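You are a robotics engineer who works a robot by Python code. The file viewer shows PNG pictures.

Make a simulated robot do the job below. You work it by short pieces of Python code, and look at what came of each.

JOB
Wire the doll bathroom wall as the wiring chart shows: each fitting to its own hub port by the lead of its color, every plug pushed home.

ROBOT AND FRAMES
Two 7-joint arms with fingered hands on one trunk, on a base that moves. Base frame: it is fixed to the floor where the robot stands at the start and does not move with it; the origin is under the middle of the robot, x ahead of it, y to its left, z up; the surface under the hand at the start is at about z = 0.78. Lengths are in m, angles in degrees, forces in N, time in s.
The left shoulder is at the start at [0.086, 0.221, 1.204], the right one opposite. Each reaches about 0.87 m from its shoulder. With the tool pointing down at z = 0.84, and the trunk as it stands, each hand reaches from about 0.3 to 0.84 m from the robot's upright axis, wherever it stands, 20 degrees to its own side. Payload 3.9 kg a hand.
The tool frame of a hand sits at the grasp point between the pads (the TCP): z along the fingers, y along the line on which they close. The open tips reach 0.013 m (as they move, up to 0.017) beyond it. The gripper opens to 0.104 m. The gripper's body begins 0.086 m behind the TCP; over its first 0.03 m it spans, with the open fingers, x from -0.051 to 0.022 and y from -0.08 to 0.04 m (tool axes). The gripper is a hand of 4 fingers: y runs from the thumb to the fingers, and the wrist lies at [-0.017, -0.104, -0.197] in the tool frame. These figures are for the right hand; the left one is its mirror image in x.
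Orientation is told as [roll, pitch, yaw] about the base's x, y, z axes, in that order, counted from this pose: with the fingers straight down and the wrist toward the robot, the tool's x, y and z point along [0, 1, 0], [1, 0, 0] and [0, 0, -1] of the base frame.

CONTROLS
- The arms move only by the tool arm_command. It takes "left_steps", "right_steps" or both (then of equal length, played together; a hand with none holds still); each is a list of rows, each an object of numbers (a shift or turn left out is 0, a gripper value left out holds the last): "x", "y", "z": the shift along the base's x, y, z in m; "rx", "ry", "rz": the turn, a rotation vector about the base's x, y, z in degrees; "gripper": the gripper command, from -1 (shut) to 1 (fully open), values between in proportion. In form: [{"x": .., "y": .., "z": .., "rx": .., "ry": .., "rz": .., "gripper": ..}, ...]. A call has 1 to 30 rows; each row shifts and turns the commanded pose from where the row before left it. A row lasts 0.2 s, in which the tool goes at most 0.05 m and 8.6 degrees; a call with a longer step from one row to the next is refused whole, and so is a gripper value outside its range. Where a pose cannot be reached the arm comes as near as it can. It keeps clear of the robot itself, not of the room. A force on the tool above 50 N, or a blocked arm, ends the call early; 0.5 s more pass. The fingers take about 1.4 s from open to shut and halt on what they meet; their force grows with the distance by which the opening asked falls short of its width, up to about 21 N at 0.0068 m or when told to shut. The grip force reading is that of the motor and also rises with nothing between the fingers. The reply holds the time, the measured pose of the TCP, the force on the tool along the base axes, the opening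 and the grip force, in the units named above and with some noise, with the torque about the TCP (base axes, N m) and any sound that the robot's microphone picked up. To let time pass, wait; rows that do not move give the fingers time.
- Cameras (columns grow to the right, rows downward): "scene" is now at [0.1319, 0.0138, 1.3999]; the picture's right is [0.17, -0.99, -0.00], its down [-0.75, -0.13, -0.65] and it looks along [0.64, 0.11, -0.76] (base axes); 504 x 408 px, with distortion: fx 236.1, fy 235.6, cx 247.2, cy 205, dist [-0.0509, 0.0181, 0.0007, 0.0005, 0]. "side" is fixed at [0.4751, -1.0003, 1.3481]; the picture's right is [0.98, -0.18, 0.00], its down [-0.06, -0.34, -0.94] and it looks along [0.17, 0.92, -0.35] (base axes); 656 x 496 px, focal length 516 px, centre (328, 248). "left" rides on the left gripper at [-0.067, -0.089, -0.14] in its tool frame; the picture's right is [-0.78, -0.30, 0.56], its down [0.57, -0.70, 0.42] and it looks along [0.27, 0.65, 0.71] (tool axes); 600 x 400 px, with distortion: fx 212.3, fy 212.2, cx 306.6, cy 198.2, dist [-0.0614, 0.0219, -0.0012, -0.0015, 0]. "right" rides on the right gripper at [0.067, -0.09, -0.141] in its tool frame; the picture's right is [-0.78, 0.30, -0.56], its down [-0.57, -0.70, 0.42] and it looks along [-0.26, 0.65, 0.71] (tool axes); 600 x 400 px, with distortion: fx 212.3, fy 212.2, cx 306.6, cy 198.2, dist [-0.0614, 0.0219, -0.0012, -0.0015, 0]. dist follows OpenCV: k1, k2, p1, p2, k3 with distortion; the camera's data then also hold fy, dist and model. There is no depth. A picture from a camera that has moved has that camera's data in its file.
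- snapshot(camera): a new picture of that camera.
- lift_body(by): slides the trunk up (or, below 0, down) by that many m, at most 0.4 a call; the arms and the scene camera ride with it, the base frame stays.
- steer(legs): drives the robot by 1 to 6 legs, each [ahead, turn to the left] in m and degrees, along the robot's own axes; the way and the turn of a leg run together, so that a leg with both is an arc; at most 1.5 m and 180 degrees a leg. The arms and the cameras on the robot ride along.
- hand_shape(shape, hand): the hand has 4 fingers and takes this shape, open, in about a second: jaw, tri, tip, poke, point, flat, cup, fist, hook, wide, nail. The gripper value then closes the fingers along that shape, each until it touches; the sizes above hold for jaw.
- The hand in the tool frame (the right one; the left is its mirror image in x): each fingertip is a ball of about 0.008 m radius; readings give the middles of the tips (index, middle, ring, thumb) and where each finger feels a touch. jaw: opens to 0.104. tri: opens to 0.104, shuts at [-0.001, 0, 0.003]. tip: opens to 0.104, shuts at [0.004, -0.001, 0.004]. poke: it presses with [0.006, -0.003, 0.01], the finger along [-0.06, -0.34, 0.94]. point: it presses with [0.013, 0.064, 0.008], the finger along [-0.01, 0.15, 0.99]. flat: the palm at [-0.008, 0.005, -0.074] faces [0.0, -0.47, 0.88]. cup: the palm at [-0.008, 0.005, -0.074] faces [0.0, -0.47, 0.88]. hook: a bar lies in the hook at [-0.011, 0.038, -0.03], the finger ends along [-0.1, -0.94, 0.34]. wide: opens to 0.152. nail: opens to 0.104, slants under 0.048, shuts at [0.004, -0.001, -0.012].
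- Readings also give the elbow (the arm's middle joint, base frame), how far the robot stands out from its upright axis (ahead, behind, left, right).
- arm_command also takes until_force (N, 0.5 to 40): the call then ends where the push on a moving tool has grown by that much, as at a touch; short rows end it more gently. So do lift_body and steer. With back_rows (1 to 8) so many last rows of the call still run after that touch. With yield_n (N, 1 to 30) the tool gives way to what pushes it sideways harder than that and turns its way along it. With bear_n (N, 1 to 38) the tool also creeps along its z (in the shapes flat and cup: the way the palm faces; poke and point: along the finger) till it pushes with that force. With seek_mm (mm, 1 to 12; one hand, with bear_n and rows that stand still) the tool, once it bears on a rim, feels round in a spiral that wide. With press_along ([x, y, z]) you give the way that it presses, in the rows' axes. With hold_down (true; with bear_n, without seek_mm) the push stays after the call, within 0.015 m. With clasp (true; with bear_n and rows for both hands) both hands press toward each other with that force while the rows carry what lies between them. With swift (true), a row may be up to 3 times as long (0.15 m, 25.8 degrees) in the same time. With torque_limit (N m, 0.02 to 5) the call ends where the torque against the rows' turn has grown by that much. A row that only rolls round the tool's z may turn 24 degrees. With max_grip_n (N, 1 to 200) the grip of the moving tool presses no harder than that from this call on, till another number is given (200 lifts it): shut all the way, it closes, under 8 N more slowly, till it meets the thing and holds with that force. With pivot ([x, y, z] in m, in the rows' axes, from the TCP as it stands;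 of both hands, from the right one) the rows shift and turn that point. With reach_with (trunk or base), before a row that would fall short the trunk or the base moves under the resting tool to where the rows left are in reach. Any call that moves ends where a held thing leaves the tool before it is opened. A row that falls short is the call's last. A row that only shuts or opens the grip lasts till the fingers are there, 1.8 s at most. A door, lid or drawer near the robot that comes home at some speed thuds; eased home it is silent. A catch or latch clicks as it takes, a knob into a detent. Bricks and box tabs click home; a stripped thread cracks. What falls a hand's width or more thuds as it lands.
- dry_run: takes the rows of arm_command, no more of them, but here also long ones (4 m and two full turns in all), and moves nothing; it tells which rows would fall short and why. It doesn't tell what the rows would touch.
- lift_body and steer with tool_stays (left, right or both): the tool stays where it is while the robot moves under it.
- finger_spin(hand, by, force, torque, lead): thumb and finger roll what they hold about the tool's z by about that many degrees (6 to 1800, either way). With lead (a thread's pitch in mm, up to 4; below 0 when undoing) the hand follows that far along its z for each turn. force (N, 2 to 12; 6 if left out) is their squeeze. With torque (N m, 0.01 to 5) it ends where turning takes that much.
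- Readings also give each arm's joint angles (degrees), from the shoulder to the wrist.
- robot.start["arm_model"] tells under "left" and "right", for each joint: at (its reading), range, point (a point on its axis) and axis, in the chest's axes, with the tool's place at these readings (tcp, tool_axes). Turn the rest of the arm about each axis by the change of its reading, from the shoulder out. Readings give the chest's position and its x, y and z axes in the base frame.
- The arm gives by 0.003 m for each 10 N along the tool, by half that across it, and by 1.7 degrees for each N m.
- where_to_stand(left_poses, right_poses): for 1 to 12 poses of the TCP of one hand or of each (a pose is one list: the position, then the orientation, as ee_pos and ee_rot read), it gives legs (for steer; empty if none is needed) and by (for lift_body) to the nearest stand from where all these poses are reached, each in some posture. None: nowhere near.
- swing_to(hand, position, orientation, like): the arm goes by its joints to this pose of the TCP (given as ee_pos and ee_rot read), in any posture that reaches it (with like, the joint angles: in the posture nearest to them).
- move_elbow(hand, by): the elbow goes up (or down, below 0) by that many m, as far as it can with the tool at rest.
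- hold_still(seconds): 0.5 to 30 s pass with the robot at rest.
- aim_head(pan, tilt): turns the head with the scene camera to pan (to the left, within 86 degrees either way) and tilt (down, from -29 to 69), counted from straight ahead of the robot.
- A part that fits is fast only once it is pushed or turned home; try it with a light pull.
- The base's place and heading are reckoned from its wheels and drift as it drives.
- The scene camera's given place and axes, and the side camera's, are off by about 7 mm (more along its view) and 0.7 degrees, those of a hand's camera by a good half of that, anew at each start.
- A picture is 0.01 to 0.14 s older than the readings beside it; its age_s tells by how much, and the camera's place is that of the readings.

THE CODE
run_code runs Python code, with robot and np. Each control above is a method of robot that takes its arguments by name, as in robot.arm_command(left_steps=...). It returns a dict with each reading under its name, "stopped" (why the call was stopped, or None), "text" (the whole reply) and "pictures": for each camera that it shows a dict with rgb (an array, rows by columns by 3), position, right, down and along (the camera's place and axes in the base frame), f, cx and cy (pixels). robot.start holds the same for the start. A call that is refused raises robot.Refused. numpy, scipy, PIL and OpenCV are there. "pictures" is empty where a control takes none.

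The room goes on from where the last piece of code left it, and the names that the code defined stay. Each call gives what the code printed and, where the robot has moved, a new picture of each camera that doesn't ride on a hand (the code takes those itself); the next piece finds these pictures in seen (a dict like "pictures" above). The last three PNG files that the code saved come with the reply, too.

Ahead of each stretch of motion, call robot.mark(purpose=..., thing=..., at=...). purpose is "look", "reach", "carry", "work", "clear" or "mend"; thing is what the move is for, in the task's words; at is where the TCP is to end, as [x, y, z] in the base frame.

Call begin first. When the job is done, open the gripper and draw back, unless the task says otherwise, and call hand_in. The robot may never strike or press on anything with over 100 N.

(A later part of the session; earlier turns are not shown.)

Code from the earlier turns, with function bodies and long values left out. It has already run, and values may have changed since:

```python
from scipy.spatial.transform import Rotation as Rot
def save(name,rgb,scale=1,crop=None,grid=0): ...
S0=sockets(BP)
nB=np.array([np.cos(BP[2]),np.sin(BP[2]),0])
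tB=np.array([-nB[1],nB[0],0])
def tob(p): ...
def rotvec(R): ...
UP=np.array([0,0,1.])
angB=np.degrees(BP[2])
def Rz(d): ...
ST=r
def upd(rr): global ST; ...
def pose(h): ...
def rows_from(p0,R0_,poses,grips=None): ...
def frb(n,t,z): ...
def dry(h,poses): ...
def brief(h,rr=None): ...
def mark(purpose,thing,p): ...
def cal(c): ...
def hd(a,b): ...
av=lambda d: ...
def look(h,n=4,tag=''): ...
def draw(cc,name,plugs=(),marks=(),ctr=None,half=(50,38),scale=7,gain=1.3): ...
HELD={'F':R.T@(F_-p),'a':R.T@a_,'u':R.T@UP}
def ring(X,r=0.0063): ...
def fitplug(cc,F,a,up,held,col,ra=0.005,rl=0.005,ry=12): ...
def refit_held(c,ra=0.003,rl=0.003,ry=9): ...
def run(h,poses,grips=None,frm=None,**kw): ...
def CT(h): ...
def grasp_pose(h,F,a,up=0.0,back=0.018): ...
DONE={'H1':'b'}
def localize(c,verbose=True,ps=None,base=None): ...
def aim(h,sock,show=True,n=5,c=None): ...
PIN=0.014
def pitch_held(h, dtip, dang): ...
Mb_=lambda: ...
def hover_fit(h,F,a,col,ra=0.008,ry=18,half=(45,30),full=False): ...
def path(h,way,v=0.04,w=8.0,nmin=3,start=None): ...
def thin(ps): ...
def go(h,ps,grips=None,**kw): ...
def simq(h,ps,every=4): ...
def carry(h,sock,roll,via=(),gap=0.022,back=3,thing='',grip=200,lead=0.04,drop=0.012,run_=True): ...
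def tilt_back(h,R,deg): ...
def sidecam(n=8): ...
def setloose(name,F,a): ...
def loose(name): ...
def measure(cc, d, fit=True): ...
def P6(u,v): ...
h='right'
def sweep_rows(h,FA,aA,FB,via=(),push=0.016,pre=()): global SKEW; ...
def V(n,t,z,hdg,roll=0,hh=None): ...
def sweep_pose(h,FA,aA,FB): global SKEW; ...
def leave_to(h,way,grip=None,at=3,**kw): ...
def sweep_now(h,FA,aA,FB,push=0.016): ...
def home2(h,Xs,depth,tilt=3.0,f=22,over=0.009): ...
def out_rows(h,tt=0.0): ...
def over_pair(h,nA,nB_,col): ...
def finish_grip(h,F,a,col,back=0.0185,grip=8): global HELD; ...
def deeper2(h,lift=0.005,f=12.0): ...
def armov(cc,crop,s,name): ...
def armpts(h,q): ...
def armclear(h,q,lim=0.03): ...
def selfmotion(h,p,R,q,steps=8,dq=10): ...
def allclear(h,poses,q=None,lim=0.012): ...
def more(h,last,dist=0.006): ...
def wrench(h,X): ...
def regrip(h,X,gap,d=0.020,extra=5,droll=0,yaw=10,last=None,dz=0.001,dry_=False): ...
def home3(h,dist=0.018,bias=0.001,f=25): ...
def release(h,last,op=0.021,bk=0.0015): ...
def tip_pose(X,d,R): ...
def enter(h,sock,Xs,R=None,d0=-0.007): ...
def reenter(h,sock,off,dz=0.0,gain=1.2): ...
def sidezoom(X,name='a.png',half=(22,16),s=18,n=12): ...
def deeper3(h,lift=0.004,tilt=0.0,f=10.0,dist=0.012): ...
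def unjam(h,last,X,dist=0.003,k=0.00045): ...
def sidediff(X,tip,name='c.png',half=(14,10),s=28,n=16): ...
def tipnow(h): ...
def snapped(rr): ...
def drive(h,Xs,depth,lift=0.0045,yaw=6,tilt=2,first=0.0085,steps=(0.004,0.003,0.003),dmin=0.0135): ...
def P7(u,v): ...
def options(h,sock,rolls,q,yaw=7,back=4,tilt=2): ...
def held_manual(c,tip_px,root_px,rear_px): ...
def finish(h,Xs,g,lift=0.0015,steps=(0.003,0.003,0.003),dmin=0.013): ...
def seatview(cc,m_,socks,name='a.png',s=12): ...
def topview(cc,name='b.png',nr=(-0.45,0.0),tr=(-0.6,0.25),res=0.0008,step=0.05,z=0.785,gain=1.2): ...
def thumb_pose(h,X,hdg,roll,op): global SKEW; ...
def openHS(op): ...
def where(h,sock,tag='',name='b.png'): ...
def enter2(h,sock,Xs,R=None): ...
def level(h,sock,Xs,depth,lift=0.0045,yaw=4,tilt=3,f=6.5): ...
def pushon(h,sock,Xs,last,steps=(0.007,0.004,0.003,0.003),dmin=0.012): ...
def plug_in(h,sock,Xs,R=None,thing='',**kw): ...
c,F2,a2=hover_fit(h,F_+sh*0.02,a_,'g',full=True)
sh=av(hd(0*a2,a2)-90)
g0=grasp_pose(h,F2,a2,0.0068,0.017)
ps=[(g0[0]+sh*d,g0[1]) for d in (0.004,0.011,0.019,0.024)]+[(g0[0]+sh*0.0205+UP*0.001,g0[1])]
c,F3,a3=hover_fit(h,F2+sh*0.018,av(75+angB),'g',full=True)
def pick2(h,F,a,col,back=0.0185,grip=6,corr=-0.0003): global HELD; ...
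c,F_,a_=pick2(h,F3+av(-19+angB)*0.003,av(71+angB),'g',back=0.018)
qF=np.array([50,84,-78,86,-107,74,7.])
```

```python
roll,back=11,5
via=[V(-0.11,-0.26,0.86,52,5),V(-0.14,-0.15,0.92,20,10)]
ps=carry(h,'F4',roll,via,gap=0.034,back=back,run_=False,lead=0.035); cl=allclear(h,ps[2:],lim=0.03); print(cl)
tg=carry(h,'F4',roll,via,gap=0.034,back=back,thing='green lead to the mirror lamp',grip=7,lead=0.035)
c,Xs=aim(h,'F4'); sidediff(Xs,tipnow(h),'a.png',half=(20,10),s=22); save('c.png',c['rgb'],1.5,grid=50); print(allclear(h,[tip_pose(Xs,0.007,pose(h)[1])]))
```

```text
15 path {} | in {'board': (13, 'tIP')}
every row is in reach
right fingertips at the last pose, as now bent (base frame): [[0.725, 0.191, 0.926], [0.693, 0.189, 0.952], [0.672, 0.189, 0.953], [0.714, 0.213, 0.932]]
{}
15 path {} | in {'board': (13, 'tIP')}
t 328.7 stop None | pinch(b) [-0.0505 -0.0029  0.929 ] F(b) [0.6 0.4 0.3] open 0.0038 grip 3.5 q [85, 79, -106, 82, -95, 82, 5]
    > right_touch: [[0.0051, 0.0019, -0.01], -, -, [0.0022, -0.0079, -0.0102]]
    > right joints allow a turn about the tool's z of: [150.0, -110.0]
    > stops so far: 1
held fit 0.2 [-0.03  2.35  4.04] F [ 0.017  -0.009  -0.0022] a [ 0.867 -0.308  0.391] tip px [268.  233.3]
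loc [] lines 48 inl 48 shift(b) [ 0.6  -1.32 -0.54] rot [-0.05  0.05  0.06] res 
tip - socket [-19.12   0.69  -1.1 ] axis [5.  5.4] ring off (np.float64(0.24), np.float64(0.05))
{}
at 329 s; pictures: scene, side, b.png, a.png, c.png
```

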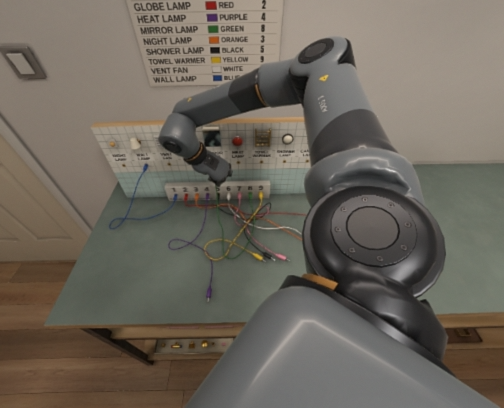

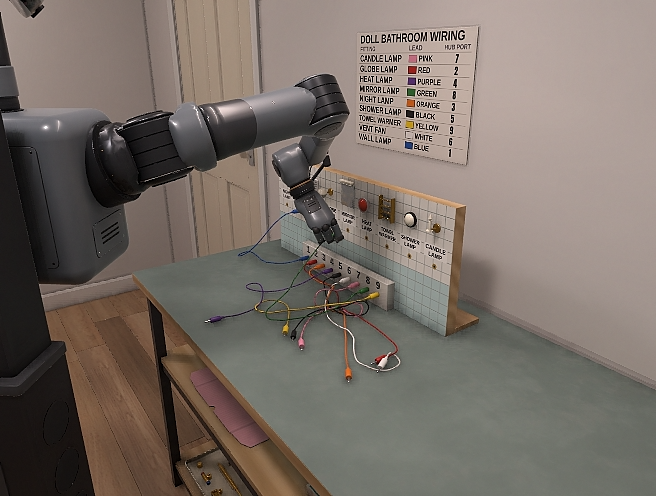

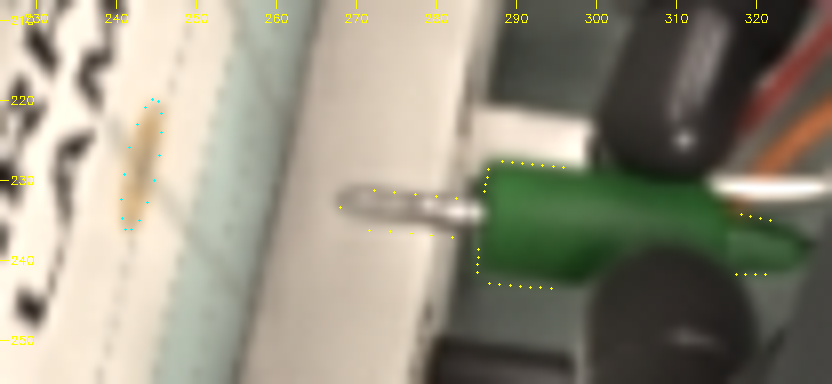

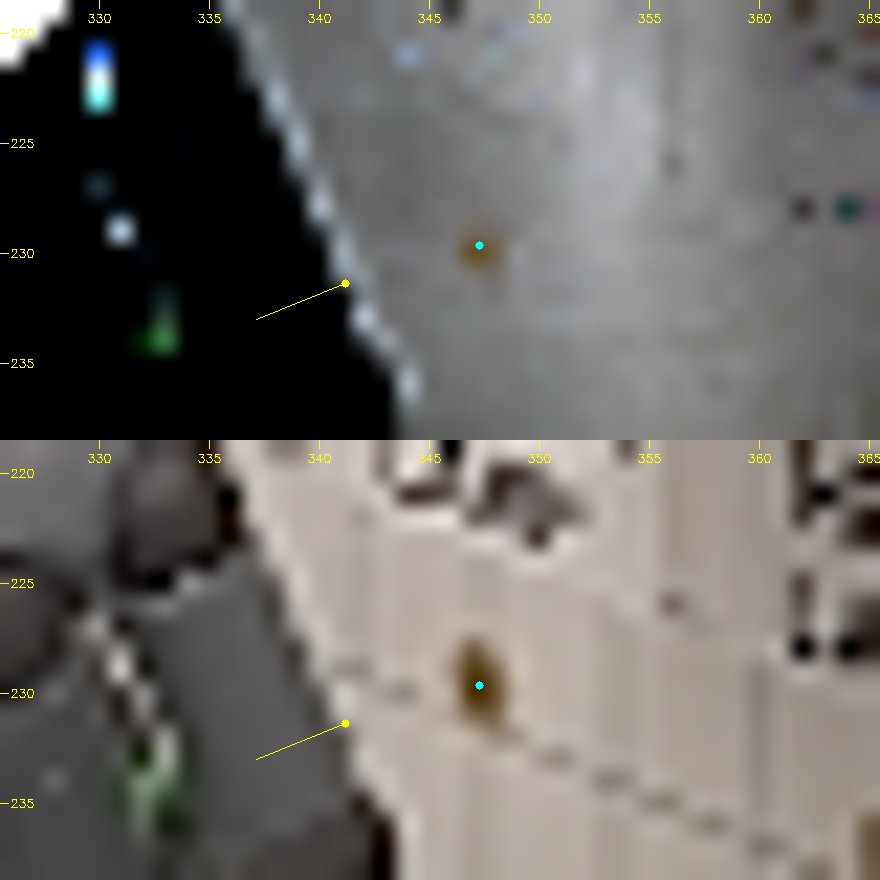

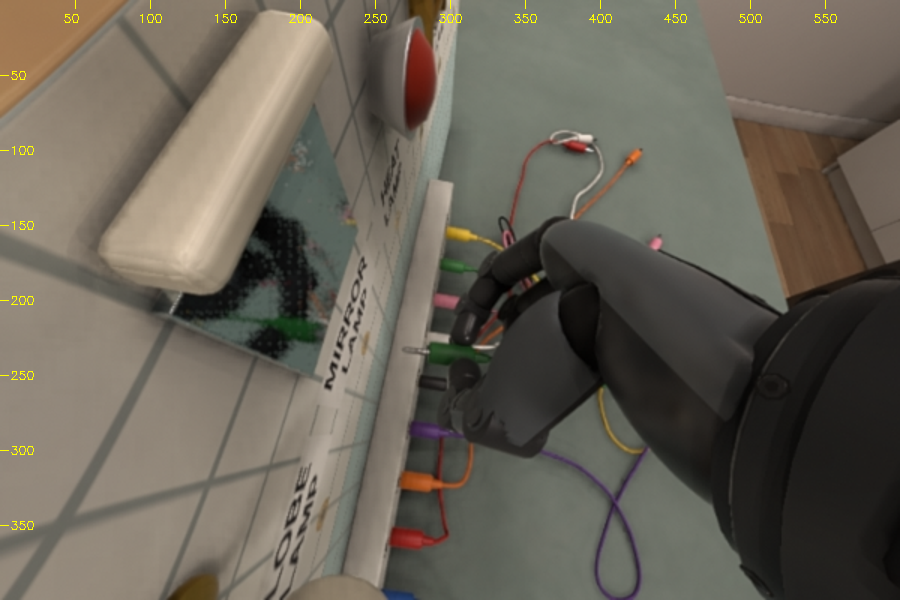

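```python
def close_in(h,sock,Xs,d=-0.004,dz=0.0,square=0.8):
    p,R=pose(h); a=R@HELD['a']; R2=Rz(-np.degrees(a@tB)*square)@R; tg=tip_pose(Xs+UP*dz,d,R2); w=rotvec(R2@R.T); T0=p+R@(HELD['F']+HELD['a']*PIN); d0=(T0-Xs)@nB
    ps=[]
    for s,sl in ((0.4,0.7),(0.8,1),(1,1)):
        Rk=Rot.from_rotvec(w*sl).as_matrix()@R; Xl=(T0-nB*d0)*(1-sl)+(Xs+UP*dz)*sl; ps.append(tip_pose(Xl,d0+(d-d0)*s,Rk))
    print(allclear(h,ps)); run(h,ps); return aim(h,sock)
c,Xs2=close_in(h,'F4',Xs); print('moved',((Xs2-Xs)@Mb_().T*1e3).round(1)); sidediff(Xs2,tipnow(h),'a.png'); save('c.png',c['rgb'],1.5,grid=50);
```

```text
{}
t 329.8 stop None | pinch(b) [-0.0364 -0.0018  0.9284] F(b) [-0.3 -0.1  0.8] open 0.0042 grip 3.6 q [84, 77, -105, 76, -93, 83, 5]
    > right_touch: [[0.0056, 0.0021, -0.0091], -, -, [0.0023, -0.0079, -0.0093]]
    > right joints allow a turn about the tool's z of: [150.0, -110.0]
    > stops so far: 1
held fit 0.22 [-0.37 -0.14  0.24] F [ 0.0168 -0.0087 -0.0024] a [ 0.866 -0.312  0.391] tip px [268.5 233.3]
loc [] lines 31 inl 30 shift(b) [ 1.18 -0.2   0.35] rot [-0.01 -0.02  0.01] res 
tip - socket [-4.29  0.57 -0.85] axis [1.1 5.3] ring off (np.float64(1.4), np.float64(1.69))
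moved [-0.8 -1.1 -0.9]
at 330 s; pictures: scene, side, b.png, a.png, c.png
```

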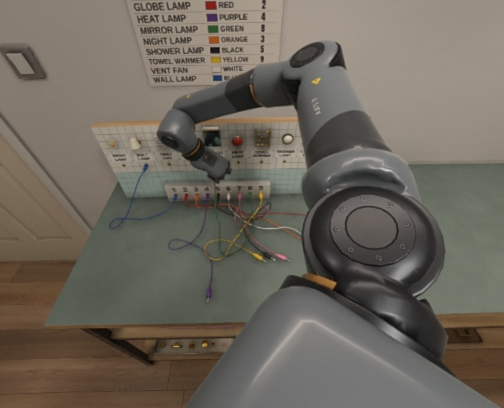

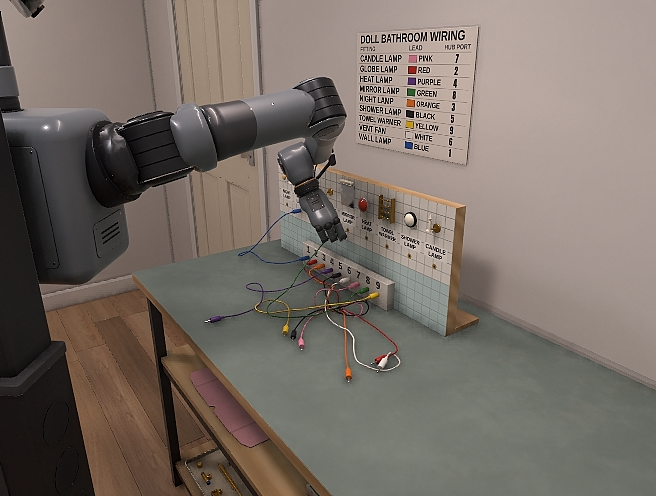

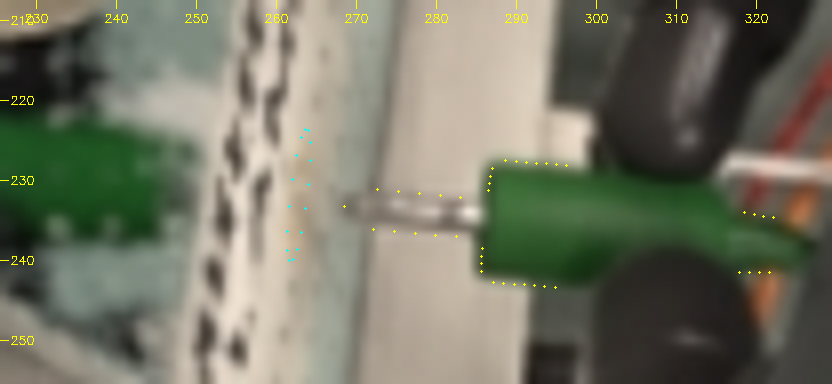

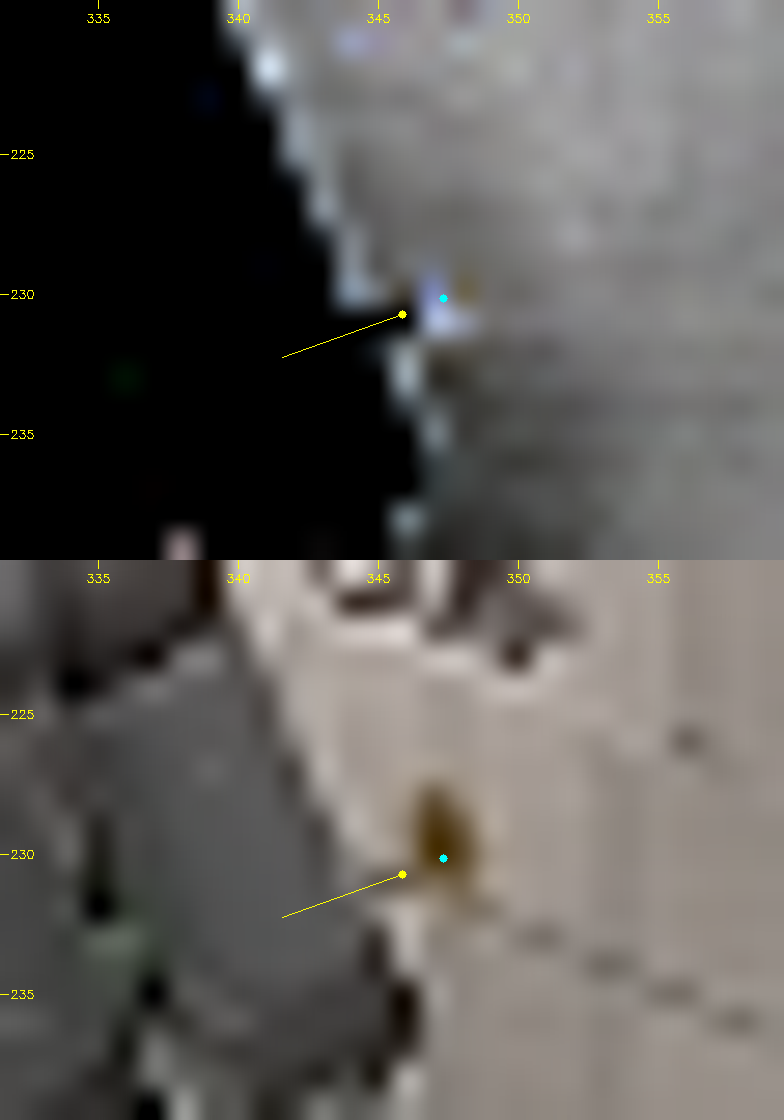

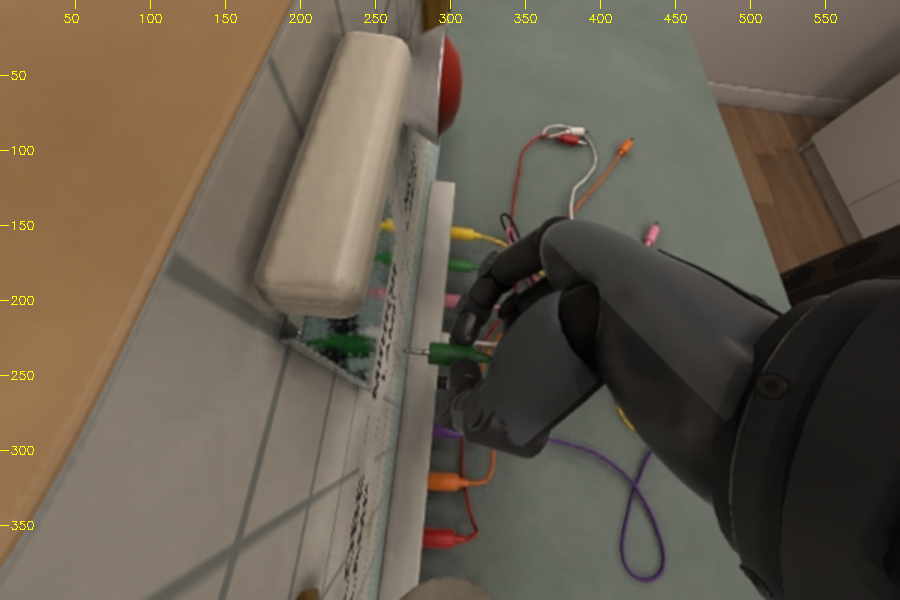

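```python
_loc0=localize; XFIX={}
def locate(c,sock):
    c['obs']={}
    if sock in XFIX and tob(cal(c)['position'])[0]>-0.015: return XFIX[sock]
    m_,c2=localize(c,False); return m_(S0[sock])
def where(h,sock,tag='',name='b.png'):
    c=look(h,3,tag=sock+tag); F_,a_=refit_held(c); Xs2=locate(c,sock)
    off=(F_+a_*PIN-Xs2)@Mb_().T*1e3; print('by picture',off.round(2),'axis',np.degrees([a_@tB,a_[2]]).round(1),'cam n',tob(cal(c)['position'])[0].round(4))
    draw(cal(c),name,[(F_,a_,True)],[ring(Xs2)],ctr=(323,232) if h=='left' else (290,232),half=(40,20),scale=7,gain=1.2)
    return off,Xs2
def gap_now(h,sock,tag=''):
    c=look(h,3,tag=sock+tag); Xs=locate(c,sock); cc=cal(c)
    F_,a_,s_,x_=fitplug(cc,Xs-nB*0.005,nB,c['tool'][1]@HELD['u'],True,HELD['col'],0.008,0.002,6); g=-(F_-Xs)@nB
    print('gap mm',round(g*1e3,1),'fit',round(s_,2),x_.round(1))
    return g,Xs,draw(cc,None,[(F_,a_,True)],[ring(Xs)],ctr=(325,232) if h=='left' else (286,232),half=(40,20),scale=7,gain=1.2)
def enter2(h,sock,Xs,R=None):
    R=pose(h)[1] if R is None else R; d0=(tipnow(h)[0]-Xs)@nB
    rr=run(h,[tip_pose(Xs,d,R) for d in (-0.0045,-0.002,0.0,0.002,0.0035) if d>d0+0.001],until_force=2.5)
    return where(h,sock,' touch')
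Xs=(Xs+2*Xs2)/3; XFIX['F4']=Xs
done,last,off,Xs=plug_in(h,'F4',Xs,None,'green plug into the mirror lamp',yaw=4,tilt=2); print(done)
```

```text
t 331.6 stop stopped in row 4 (right hand): the force on the tool changed by as much as was asked; the commanded pose now lies on the row's line, as far along as the tool got | pinch(b) [-2.880e-02 -6.000e-04  9.311e-01] F(b) [-0.1  0.8  0.7] open 0.0042 grip 4.0 q [84, 76, -105, 75, -93, 83, 4]
    > right_touch: [[0.0048, 0.002, -0.0091], -, -, [0.0018, -0.0077, -0.0086]]
    > right joints allow a turn about the tool's z of: [150.0, -110.0]
    > stops so far: 1
    > stopped in row 4 (right hand): the force on the tool changed by as much as was asked; the commanded pose now lies on the row's line, as far along as the tool got
held fit 0.21 [-0.42 -0.3  -0.55] F [ 0.0165 -0.0083 -0.0025] a [ 0.869 -0.303  0.391] tip px [269.1 232.8]
by picture [2.67 1.02 1.48] axis [0.6 5.4] cam n -0.0147
{'board': (0, 'tIP')}
t 332.9 stop None | pinch(b) [-0.0227 -0.0017  0.934 ] F(b) [-3.9  0.2 -2.4] open 0.0023 grip 21.4 q [84, 75, -105, 73, -93, 84, 7]
    > right_touch: [[0.0053, 0.0015, -0.0081], -, -, [0.0007, -0.0073, -0.0076]]
    > right joints allow a turn about the tool's z of: [140.0, -120.0]
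    > stops so far: 1
F(b) [-3.9  0.2 -2.4] M about pin [ 0.031 -0.013  0.001] index [-25.1 -12.6   3.1] thumb [-27.    9.8   6.5]
held fit 0.2 [-1.94  1.28  5.86] F [ 0.0144 -0.0089 -0.0033] a [ 0.831 -0.398  0.387] tip px [271.3 236.3]
by picture [6.92 0.81 5.49] axis [2.8 8.1] cam n -0.0112
shift mm [ 0.  -0.  -0.3]
t 334.4 stop None | pinch(b) [-0.02   -0.0021  0.9359] F(b) [-9.8 -0.4 -1. ] open 0.0019 grip 21.2 q [84, 75, -105, 72, -93, 84, 6]
    > right_touch: [[0.0051, 0.0017, -0.0083], -, -, [0.0001, -0.0062, -0.0088]]
    > right joints allow a turn about the tool's z of: [150.0, -120.0]
    > stops so far: 1
F(b) [-9.8 -0.4 -1. ] M about pin [ 0.055 -0.006 -0.048] index [-23.  -11.9   5.3] thumb [-26.4   8.2   7.9]
shift mm [ 0.   0.9 -0.1]
t 335.1 stop None | pinch(b) [-1.560e-02 -6.000e-04  9.349e-01] F(b) [-9.  -1.2 -2.3] open 0.0018 grip 20.7 q [84, 74, -104, 70, -93, 84, 5]
    > right_touch: [[0.0047, 0.003, -0.0087], -, -, [0.0001, -0.0072, -0.0093]]
    > right joints allow a turn about the tool's z of: [150.0, -120.0]
    > heard: snap
    > stops so far: 1
F(b) [-9.  -1.2 -2.3] M about pin [-0.045 -0.032  0.017] index [-18.6 -10.5   4.3] thumb [-22.    9.7   6.9]
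shift mm [ 0.  -0.3 -0.6]
t 335.8 stop None | pinch(b) [-1.530e-02 -3.000e-04  9.349e-01] F(b) [-14.3  -1.4  -2.5] open 0.0021 grip 21.2 q [84, 74, -104, 70, -93, 84, 5]
    > right_touch: [[0.0056, 0.0025, -0.0088], -, -, [0.0005, -0.0076, -0.0095]]
    > right joints allow a turn about the tool's z of: [150.0, -120.0]
    > stops so far: 1
F(b) [-14.3  -1.4  -2.5] M about pin [-0.041 -0.033 -0.007] index [-18.3 -10.2   4.3] thumb [-20.9  10.    7.5]
gap mm 4.5 fit 0.17 [ 0.5 -0.3 -1.5]
True
at 336 s; pictures: scene, side, b.png, a.png, c.png
```

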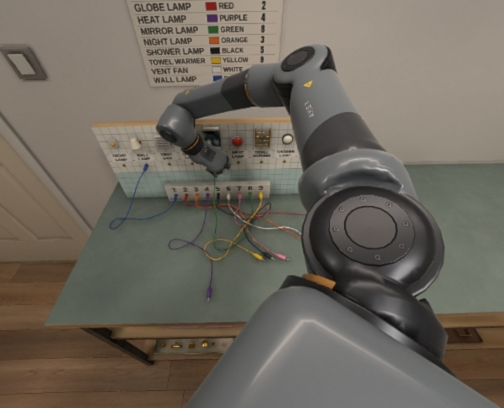

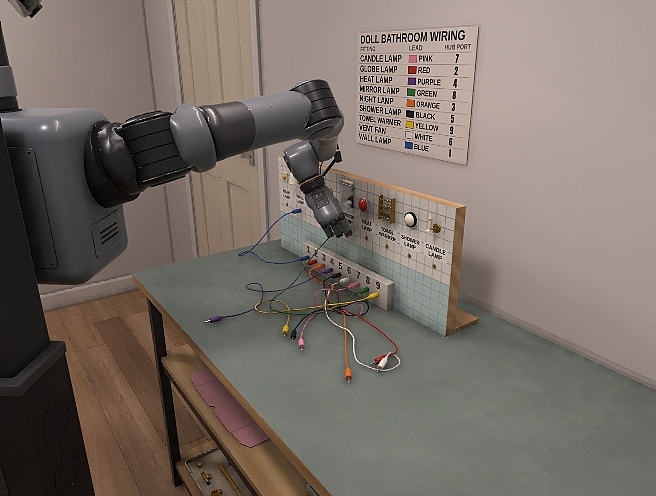

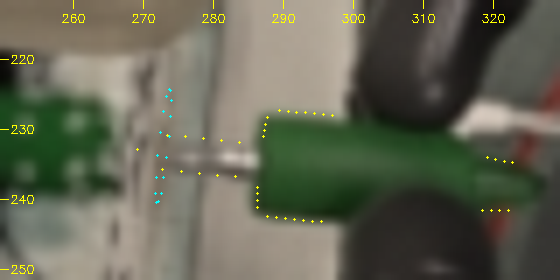

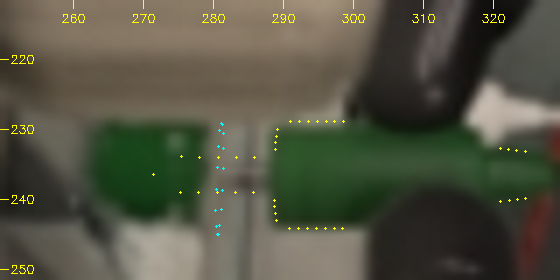

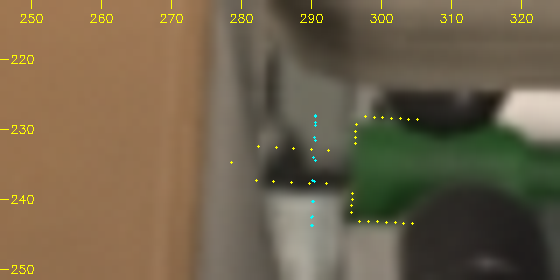

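```python
DONE['F4']='g'
sc_=sidecam(12); topview(sc_,'a.png',tr=(-0.45,0.2),res=0.0006)
o_=measure(sc_,{'uA':(np.array([219.5,318.]),np.array([204.5,322.]))}); draw(sc_,'b.png',o_,half=(30,20),scale=10)
F,a=loose('uA')
way=[V(-0.13,0.0,0.965,-20,8),V(-0.27,0.01,0.92,-100),grasp_pose(h,F,a,0.045),grasp_pose(h,F,a,0.02)]
ps,gr=leave_to(h,way); print(len(ps),allclear(h,ps,lim=0.015)); tx=dry(h,thin(ps+[grasp_pose(h,F,a,0.0)])); print(tx[:300]); simq(h,ps)
```

```text
uA [-0.389  0.01 ] 167 0.31 [-0.5 -4.6 -9.1]
30 {'board': (2, 'tIP'), 'mirror': (15, 'tMCP'), 'plugF4': (6, 'idx')}
every row is in reach
right fingertips at the last pose, as now bent (base frame): [[0.426, 0.092, 0.789], [0.461, 0.085, 0.824], [0.481, 0.081, 0.823], [0.434, 0.073, 0.788]]
3 [84, 79, -99, 82, -96, 90, 11] 0.0 el [-0.24 -0.22  1.27] wr [-0.14  0.08  1.14]
7 [84, 76, -99, 85, -77, 99, 38] 0.0 el [-0.24 -0.21  1.27] wr [-0.17  0.11  1.15]
11 [80, 74, -100, 83, -61, 95, 66] 0.0 el [-0.24 -0.2   1.25] wr [-0.16  0.11  1.12]
15 [70, 80, -95, 88, -50, 82, 89] 0.0 el [-0.24 -0.24  1.23] wr [-0.16  0.06  1.1 ]
19 [59, 91, -89, 102, -45, 60, 111] 0.0 el [-0.25 -0.3   1.24] wr [-0.18 -0.    1.08]
23 [49, 102, -88, 118, -44, 32, 132] 0.0 el [-0.28 -0.35  1.26] wr [-0.24 -0.07  1.06]
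27 [87, 101, -145, 131, -38, -7, 143] 0.0 el [-0.28 -0.34  1.28] wr [-0.33 -0.11  1.03]
29 [50, 96, -111, 128, -33, -12, 137] 0.0 el [-0.27 -0.34  1.23] wr [-0.33 -0.11  0.98]
at 336 s; pictures: scene, side, a.png, b.png
```

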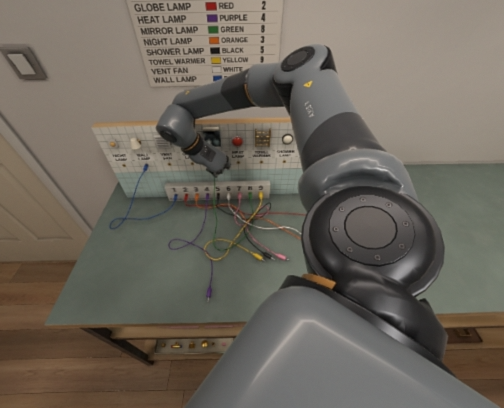

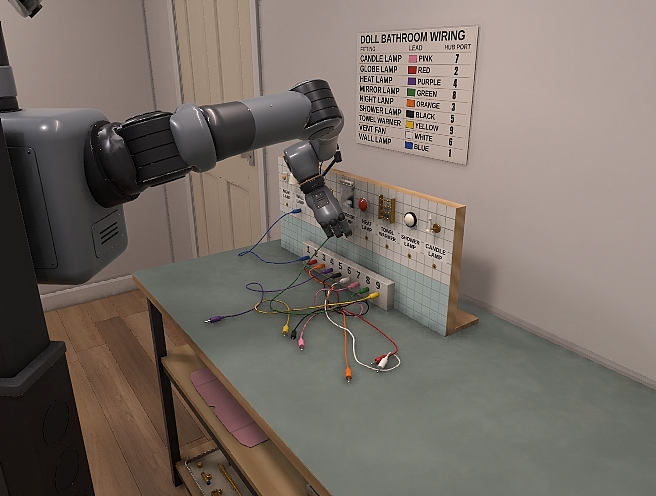

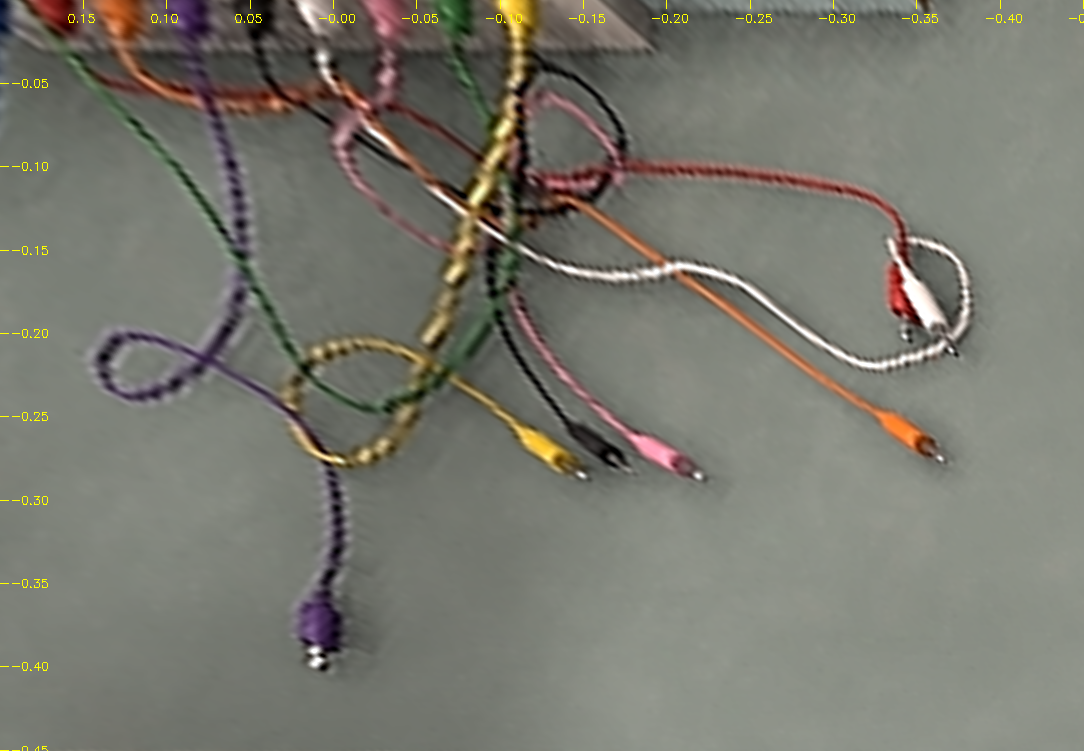

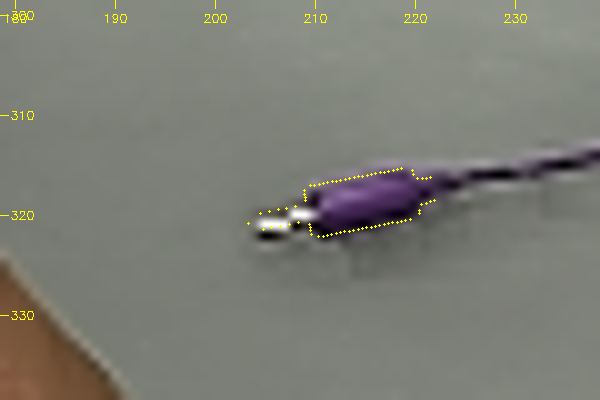

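```python
setloose('uA',frb(-0.389,0.0085,0.786),av(174+angB)); F,a=loose('uA')
way=[V(-0.13,0.0,0.965,-20,8),V(-0.28,0.01,0.92,-100),grasp_pose(h,F,a,0.045),grasp_pose(h,F,a,0.02)]
ps,gr=leave_to(h,way); tx=dry(h,thin(ps)); print(tx[:100]); assert tx.startswith('every')
mark('clear','green lead, mirror lamp',ps[3][0]); release(h,last)
ps,gr=leave_to(h,way)
mark('reach','purple lead',grasp_pose(h,F,a)[0])
go(h,ps,gr)
c,F_,a_=hover_fit(h,F,a,'u',full=True)
```

```text
every row is in reach
right fingertips at the last pose, as now bent (base frame): [[0.425, 0.092, 0
t 337.6 stop None | pinch(b) [-1.540e-02  4.000e-04  9.347e-01] F(b) [-0.1 -0.4  0.8] open 0.0215 grip 0.0 q [84, 74, -104, 71, -93, 84, 6]
    > right joints allow a turn about the tool's z of: [150.0, -120.0]
    > stops so far: 1
t 344.1 stop None | pinch(b) [-0.3741  0.005   0.8091] F(b) [-0.1  0.9  0.2] open 0.0215 grip 0.1 q [62, 95, -119, 122, -63, -3, 167]
    > right joints allow a turn about the tool's z of: [0.0, 0.0]
    > stops so far: 1
plug fit 0.17 [-0.9  1.4  1.5] face(b) [-0.3882  0.007   0.786 ] heading(b) -184.5
at 344 s; pictures: scene, side, b.png, a.png
```

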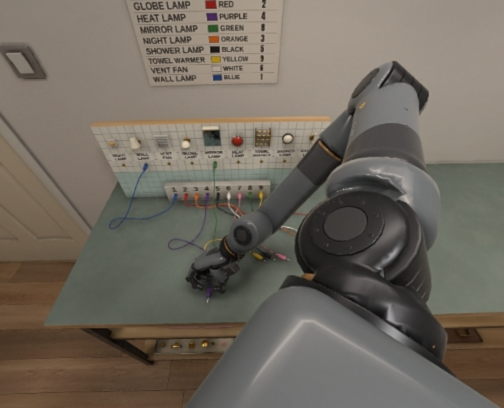

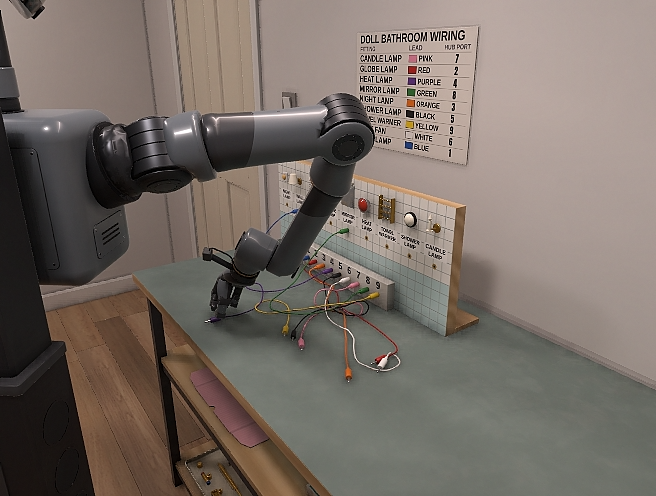

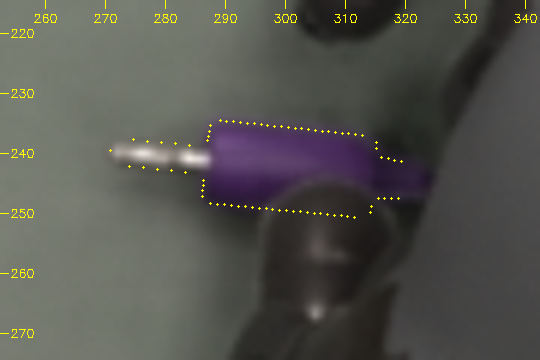

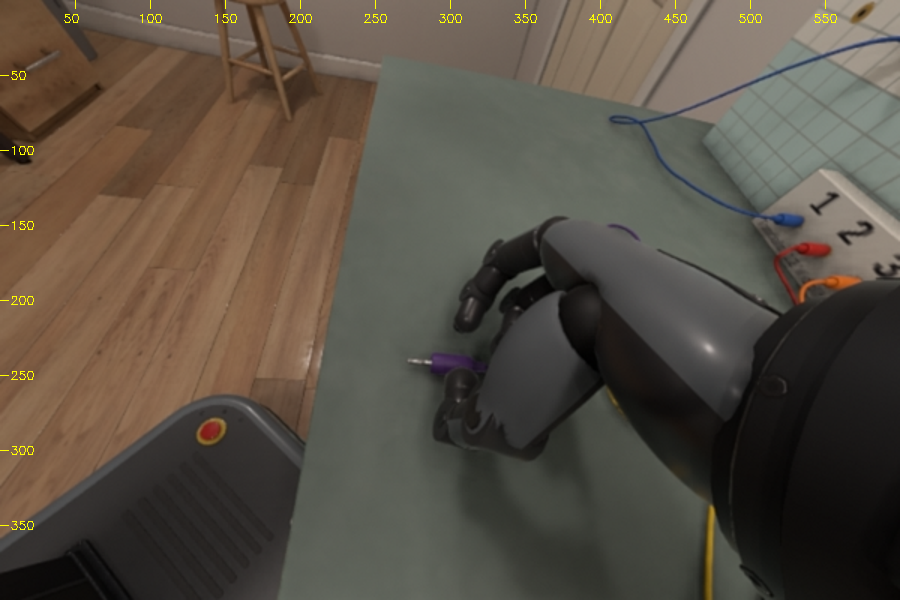

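```python
print(dry(h,[grasp_pose(h,F_,a_,0.01),grasp_pose(h,F_,a_,0.0)])[:60])
c,F_,a_=pick2(h,F_,a_,'u',back=0.0185)
options(h,'F5',(5,8,11,15,35),np.array([85,85,-106,88,-95,82,5.]),tilt=2,yaw=4,back=5)
```

```text
every row is in reach
right fingertips at the last pose, as 
down z 0.7888 [[0.0041, 0.021, -0.0051], None, None, None]
t 347.6 stop None | pinch(b) [-0.3691  0.0062  0.7893] F(b) [-1.  -0.5  2.7] open 0.0071 grip 7.8 q [49, 92, -105, 118, -65, -1, 165]
    > left_mean force: [0.02, 0.3, -0.19]
    > right_mean force: [-0.01, -0.72, 2.53]
    > right_touch: [[0.0056, 0.0028, -0.0109], -, -, [0.0006, -0.0067, -0.0088]]
    > right joints allow a turn about the tool's z of: [0.0, 0.0]
    > stops so far: 1
held fit 0.23 [0.36 0.04 4.26] F [ 0.0192 -0.0075 -0.0013] a [ 0.857 -0.341  0.387] tip px [265.9 231.1]
5 {'board': (9, 'cam')} 
    push {'board': (-2, 'tIP')}
8 {'board': (12, 'cam')} 
    push {'board': (-2, 'tIP')}
11 {} 
    push {'board': (-2, 'tIP'), 'heat': (11, 'tbase')}
15 {} 
    push {'board': (-2, 'tIP'), 'heat': (9, 'tmeta')}
35 {} 
    push {'board': (-1, 'tIP'), 'heat': (3, 'tmeta')}
at 348 s; pictures: scene, side, b.png
```

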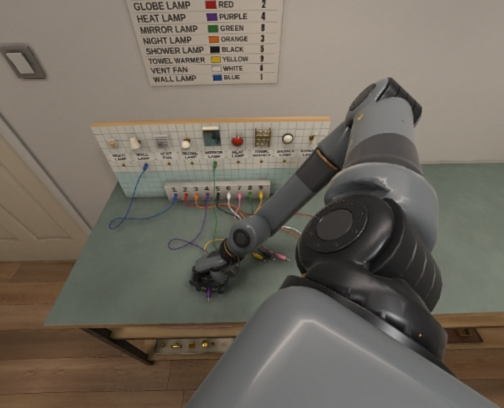

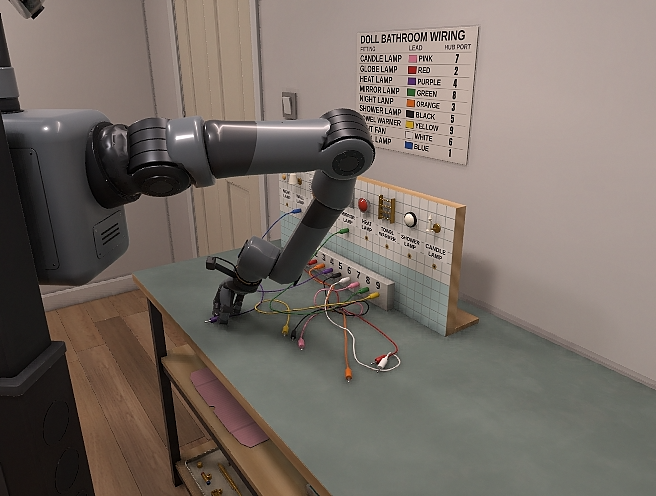

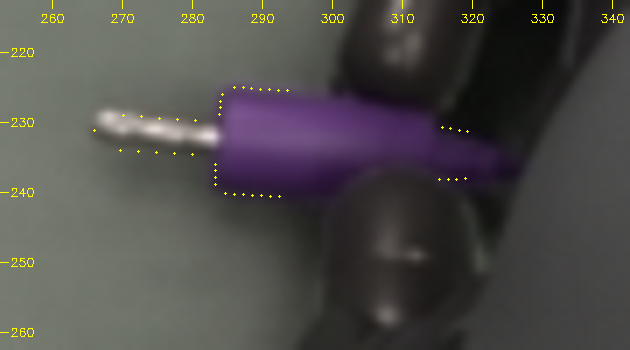

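```python
roll,back=8,5
via=[V(-0.345,-0.005,0.85,-155),V(-0.26,-0.04,0.915,-85),V(-0.16,-0.075,0.945,-28,5)]
ps=carry(h,'F5',roll,via,gap=0.034,back=back,run_=False,lead=0.035); cl=allclear(h,ps[2:],lim=0.03); print(cl)
tg=carry(h,'F5',roll,via,gap=0.034,back=back,thing='purple lead to the heat lamp',grip=7,lead=0.035)
c,Xs=aim(h,'F5'); save('c.png',c['rgb'],1.5,grid=50);
```

```text
28 path {} | in {'board': (11, 'tIP')}
every row is in reach
right fingertips at the last pose, as now bent (base frame): [[0.753, 0.123, 0.927], [0.72, 0.124, 0.957], [0.699, 0.125, 0.957], [0.742, 0.143, 0.932]]
{'table': (27, 'rPIP'), 'board': (26, 'cam'), 'mbar': (27, 'cam')}
28 path {} | in {'board': (11, 'tIP')}
t 353.7 stop None | pinch(b) [-0.0507 -0.0767  0.9287] F(b) [-0.  -0.1  0.1] open 0.0056 grip 3.3 q [62, 89, -78, 88, -103, 91, 5]
    > right_touch: [[0.0053, 0.0032, -0.0106], -, -, [0.0017, -0.0072, -0.0114]]
    > right joints allow a turn about the tool's z of: [140.0, -100.0]
    > stops so far: 1
held fit 0.27 [ 0.41  1.06 -1.34] F [ 0.0193 -0.0087 -0.0014] a [ 0.865 -0.319  0.388] tip px [265.3 232. ]
loc [] lines 45 inl 45 shift(b) [ 0.68 -0.76  0.2 ] rot [-0.01  0.21 -0.08] res 
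tip - socket [-17.2   -0.78  -1.22] axis [-0.2  4.7] ring off (np.float64(-0.02), np.float64(-0.34))
at 354 s; pictures: scene, side, b.png, c.png
```

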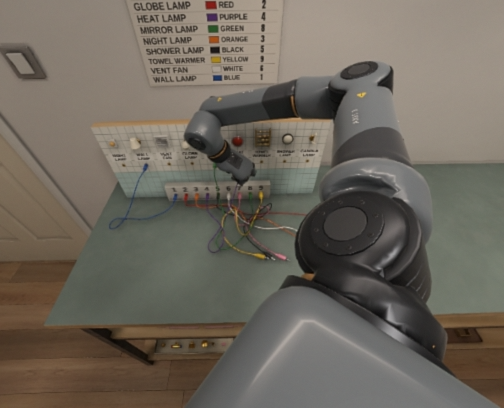

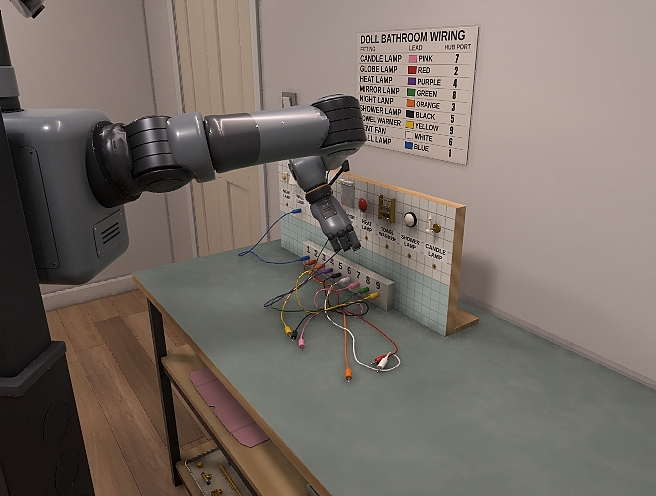

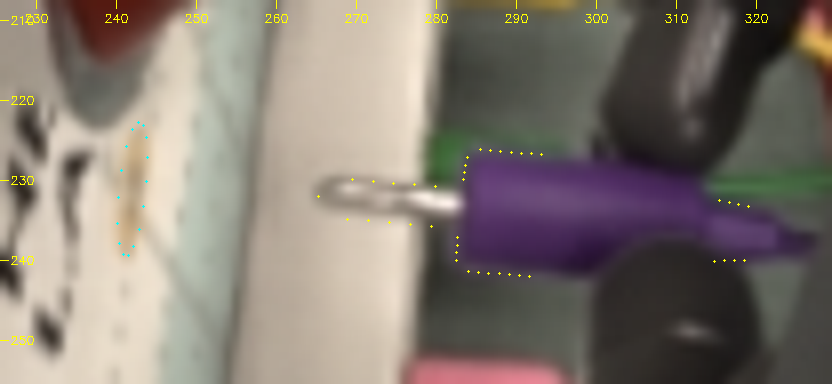

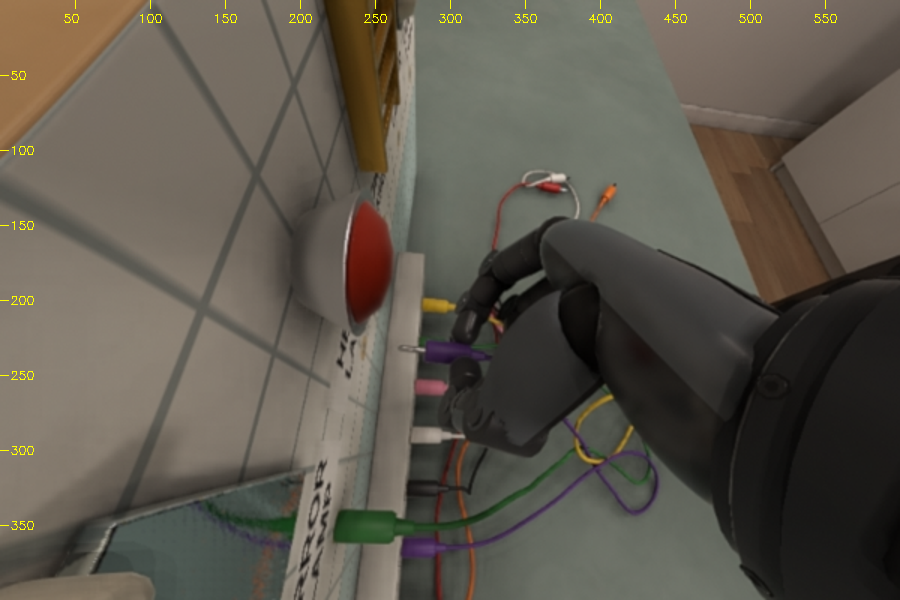

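```python
def top_in(h,sock,Xs,thing,**kw):
    c,Xs2=close_in(h,sock,Xs); dlt=(Xs2-Xs)@Mb_().T*1e3; print('moved',dlt.round(1))
    if np.abs(dlt).max()>3.5: raise RuntimeError('relocated far')
    Xs=(Xs+2*Xs2)/3; XFIX[sock]=Xs
    return plug_in(h,sock,Xs-UP*0.0002,None,thing,**kw)
done,last,off,Xs=top_in(h,'F5',Xs,'purple plug into the heat lamp',yaw=4,tilt=2); print(done)
```

```text
{}
t 354.8 stop None | pinch(b) [-0.0376 -0.0752  0.9312] F(b) [ 0.7 -0.1  0.6] open 0.0059 grip 3.5 q [62, 88, -78, 85, -104, 91, 2]
    > right_touch: [[0.0056, 0.0033, -0.0107], -, -, [0.002, -0.0076, -0.0115]]
    > right joints allow a turn about the tool's z of: [150.0, -100.0]
    > stops so far: 1
held fit 0.24 [-0.42 -0.19 -0.4 ] F [ 0.019  -0.0084 -0.0016] a [ 0.867 -0.312  0.388] tip px [265.8 231.7]
loc [] lines 37 inl 37 shift(b) [ 0.45 -1.35 -0.61] rot [-0.04  0.06  0.06] res 
tip - socket [-4.33  0.27  0.49] axis [-0.1  4.7] ring off (np.float64(0.03), np.float64(0.42))
moved [-0.2  0.5  0.7]
t 355.9 stop None | pinch(b) [-0.0318 -0.0754  0.9289] F(b) [-1.6  1.   0. ] open 0.006 grip 2.7 q [62, 88, -78, 83, -104, 90, 1]
    > right_touch: [[0.0048, 0.0034, -0.0109], -, -, [0.0023, -0.0068, -0.0116]]
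    > right joints allow a turn about the tool's z of: [150.0, -100.0]
    > stops so far: 1
held fit 0.22 [-0.14  0.03  0.11] F [ 0.0188 -0.0084 -0.0016] a [ 0.867 -0.314  0.388] tip px [266.  231.8]
by picture [ 1.26  0.26 -1.63] axis [-0.   4.6] cam n -0.0138
{'board': (-2, 'tIP')}
Traceback (most recent call last):
  File "code181", line 7, in <module>
    done,last,off,Xs=top_in(h,'F5',Xs,'purple plug into the heat lamp',yaw=4,tilt=2); print(done)
                     ~~~~~~^^^^^^^^^^^^^^^^^^^^^^^^^^^^^^^^^^^^^^^^^^^^^^^^^^^^^^^^^
  File "code181", line 6, in top_in
    return plug_in(h,sock,Xs-UP*0.0002,None,thing,**kw)
  File "code164", line 6, in plug_in
    off,Xs,last=level(h,sock,Xs,off[0]*1e-3,**kw)
                ~~~~~^^^^^^^^^^^^^^^^^^^^^^^^^^^^
  File "code158", line 18, in level
    if any(v[0]<0 for k,v in cl.items() if k not in('hub',) and not k.startswith('plug')): raise RuntimeError('clearance')
                                                                                           ^^^^^^^^^^^^^^^^^^^^^^^^^^^^^^^
RuntimeError: clearance
at 356 s; pictures: scene, side, b.png
```

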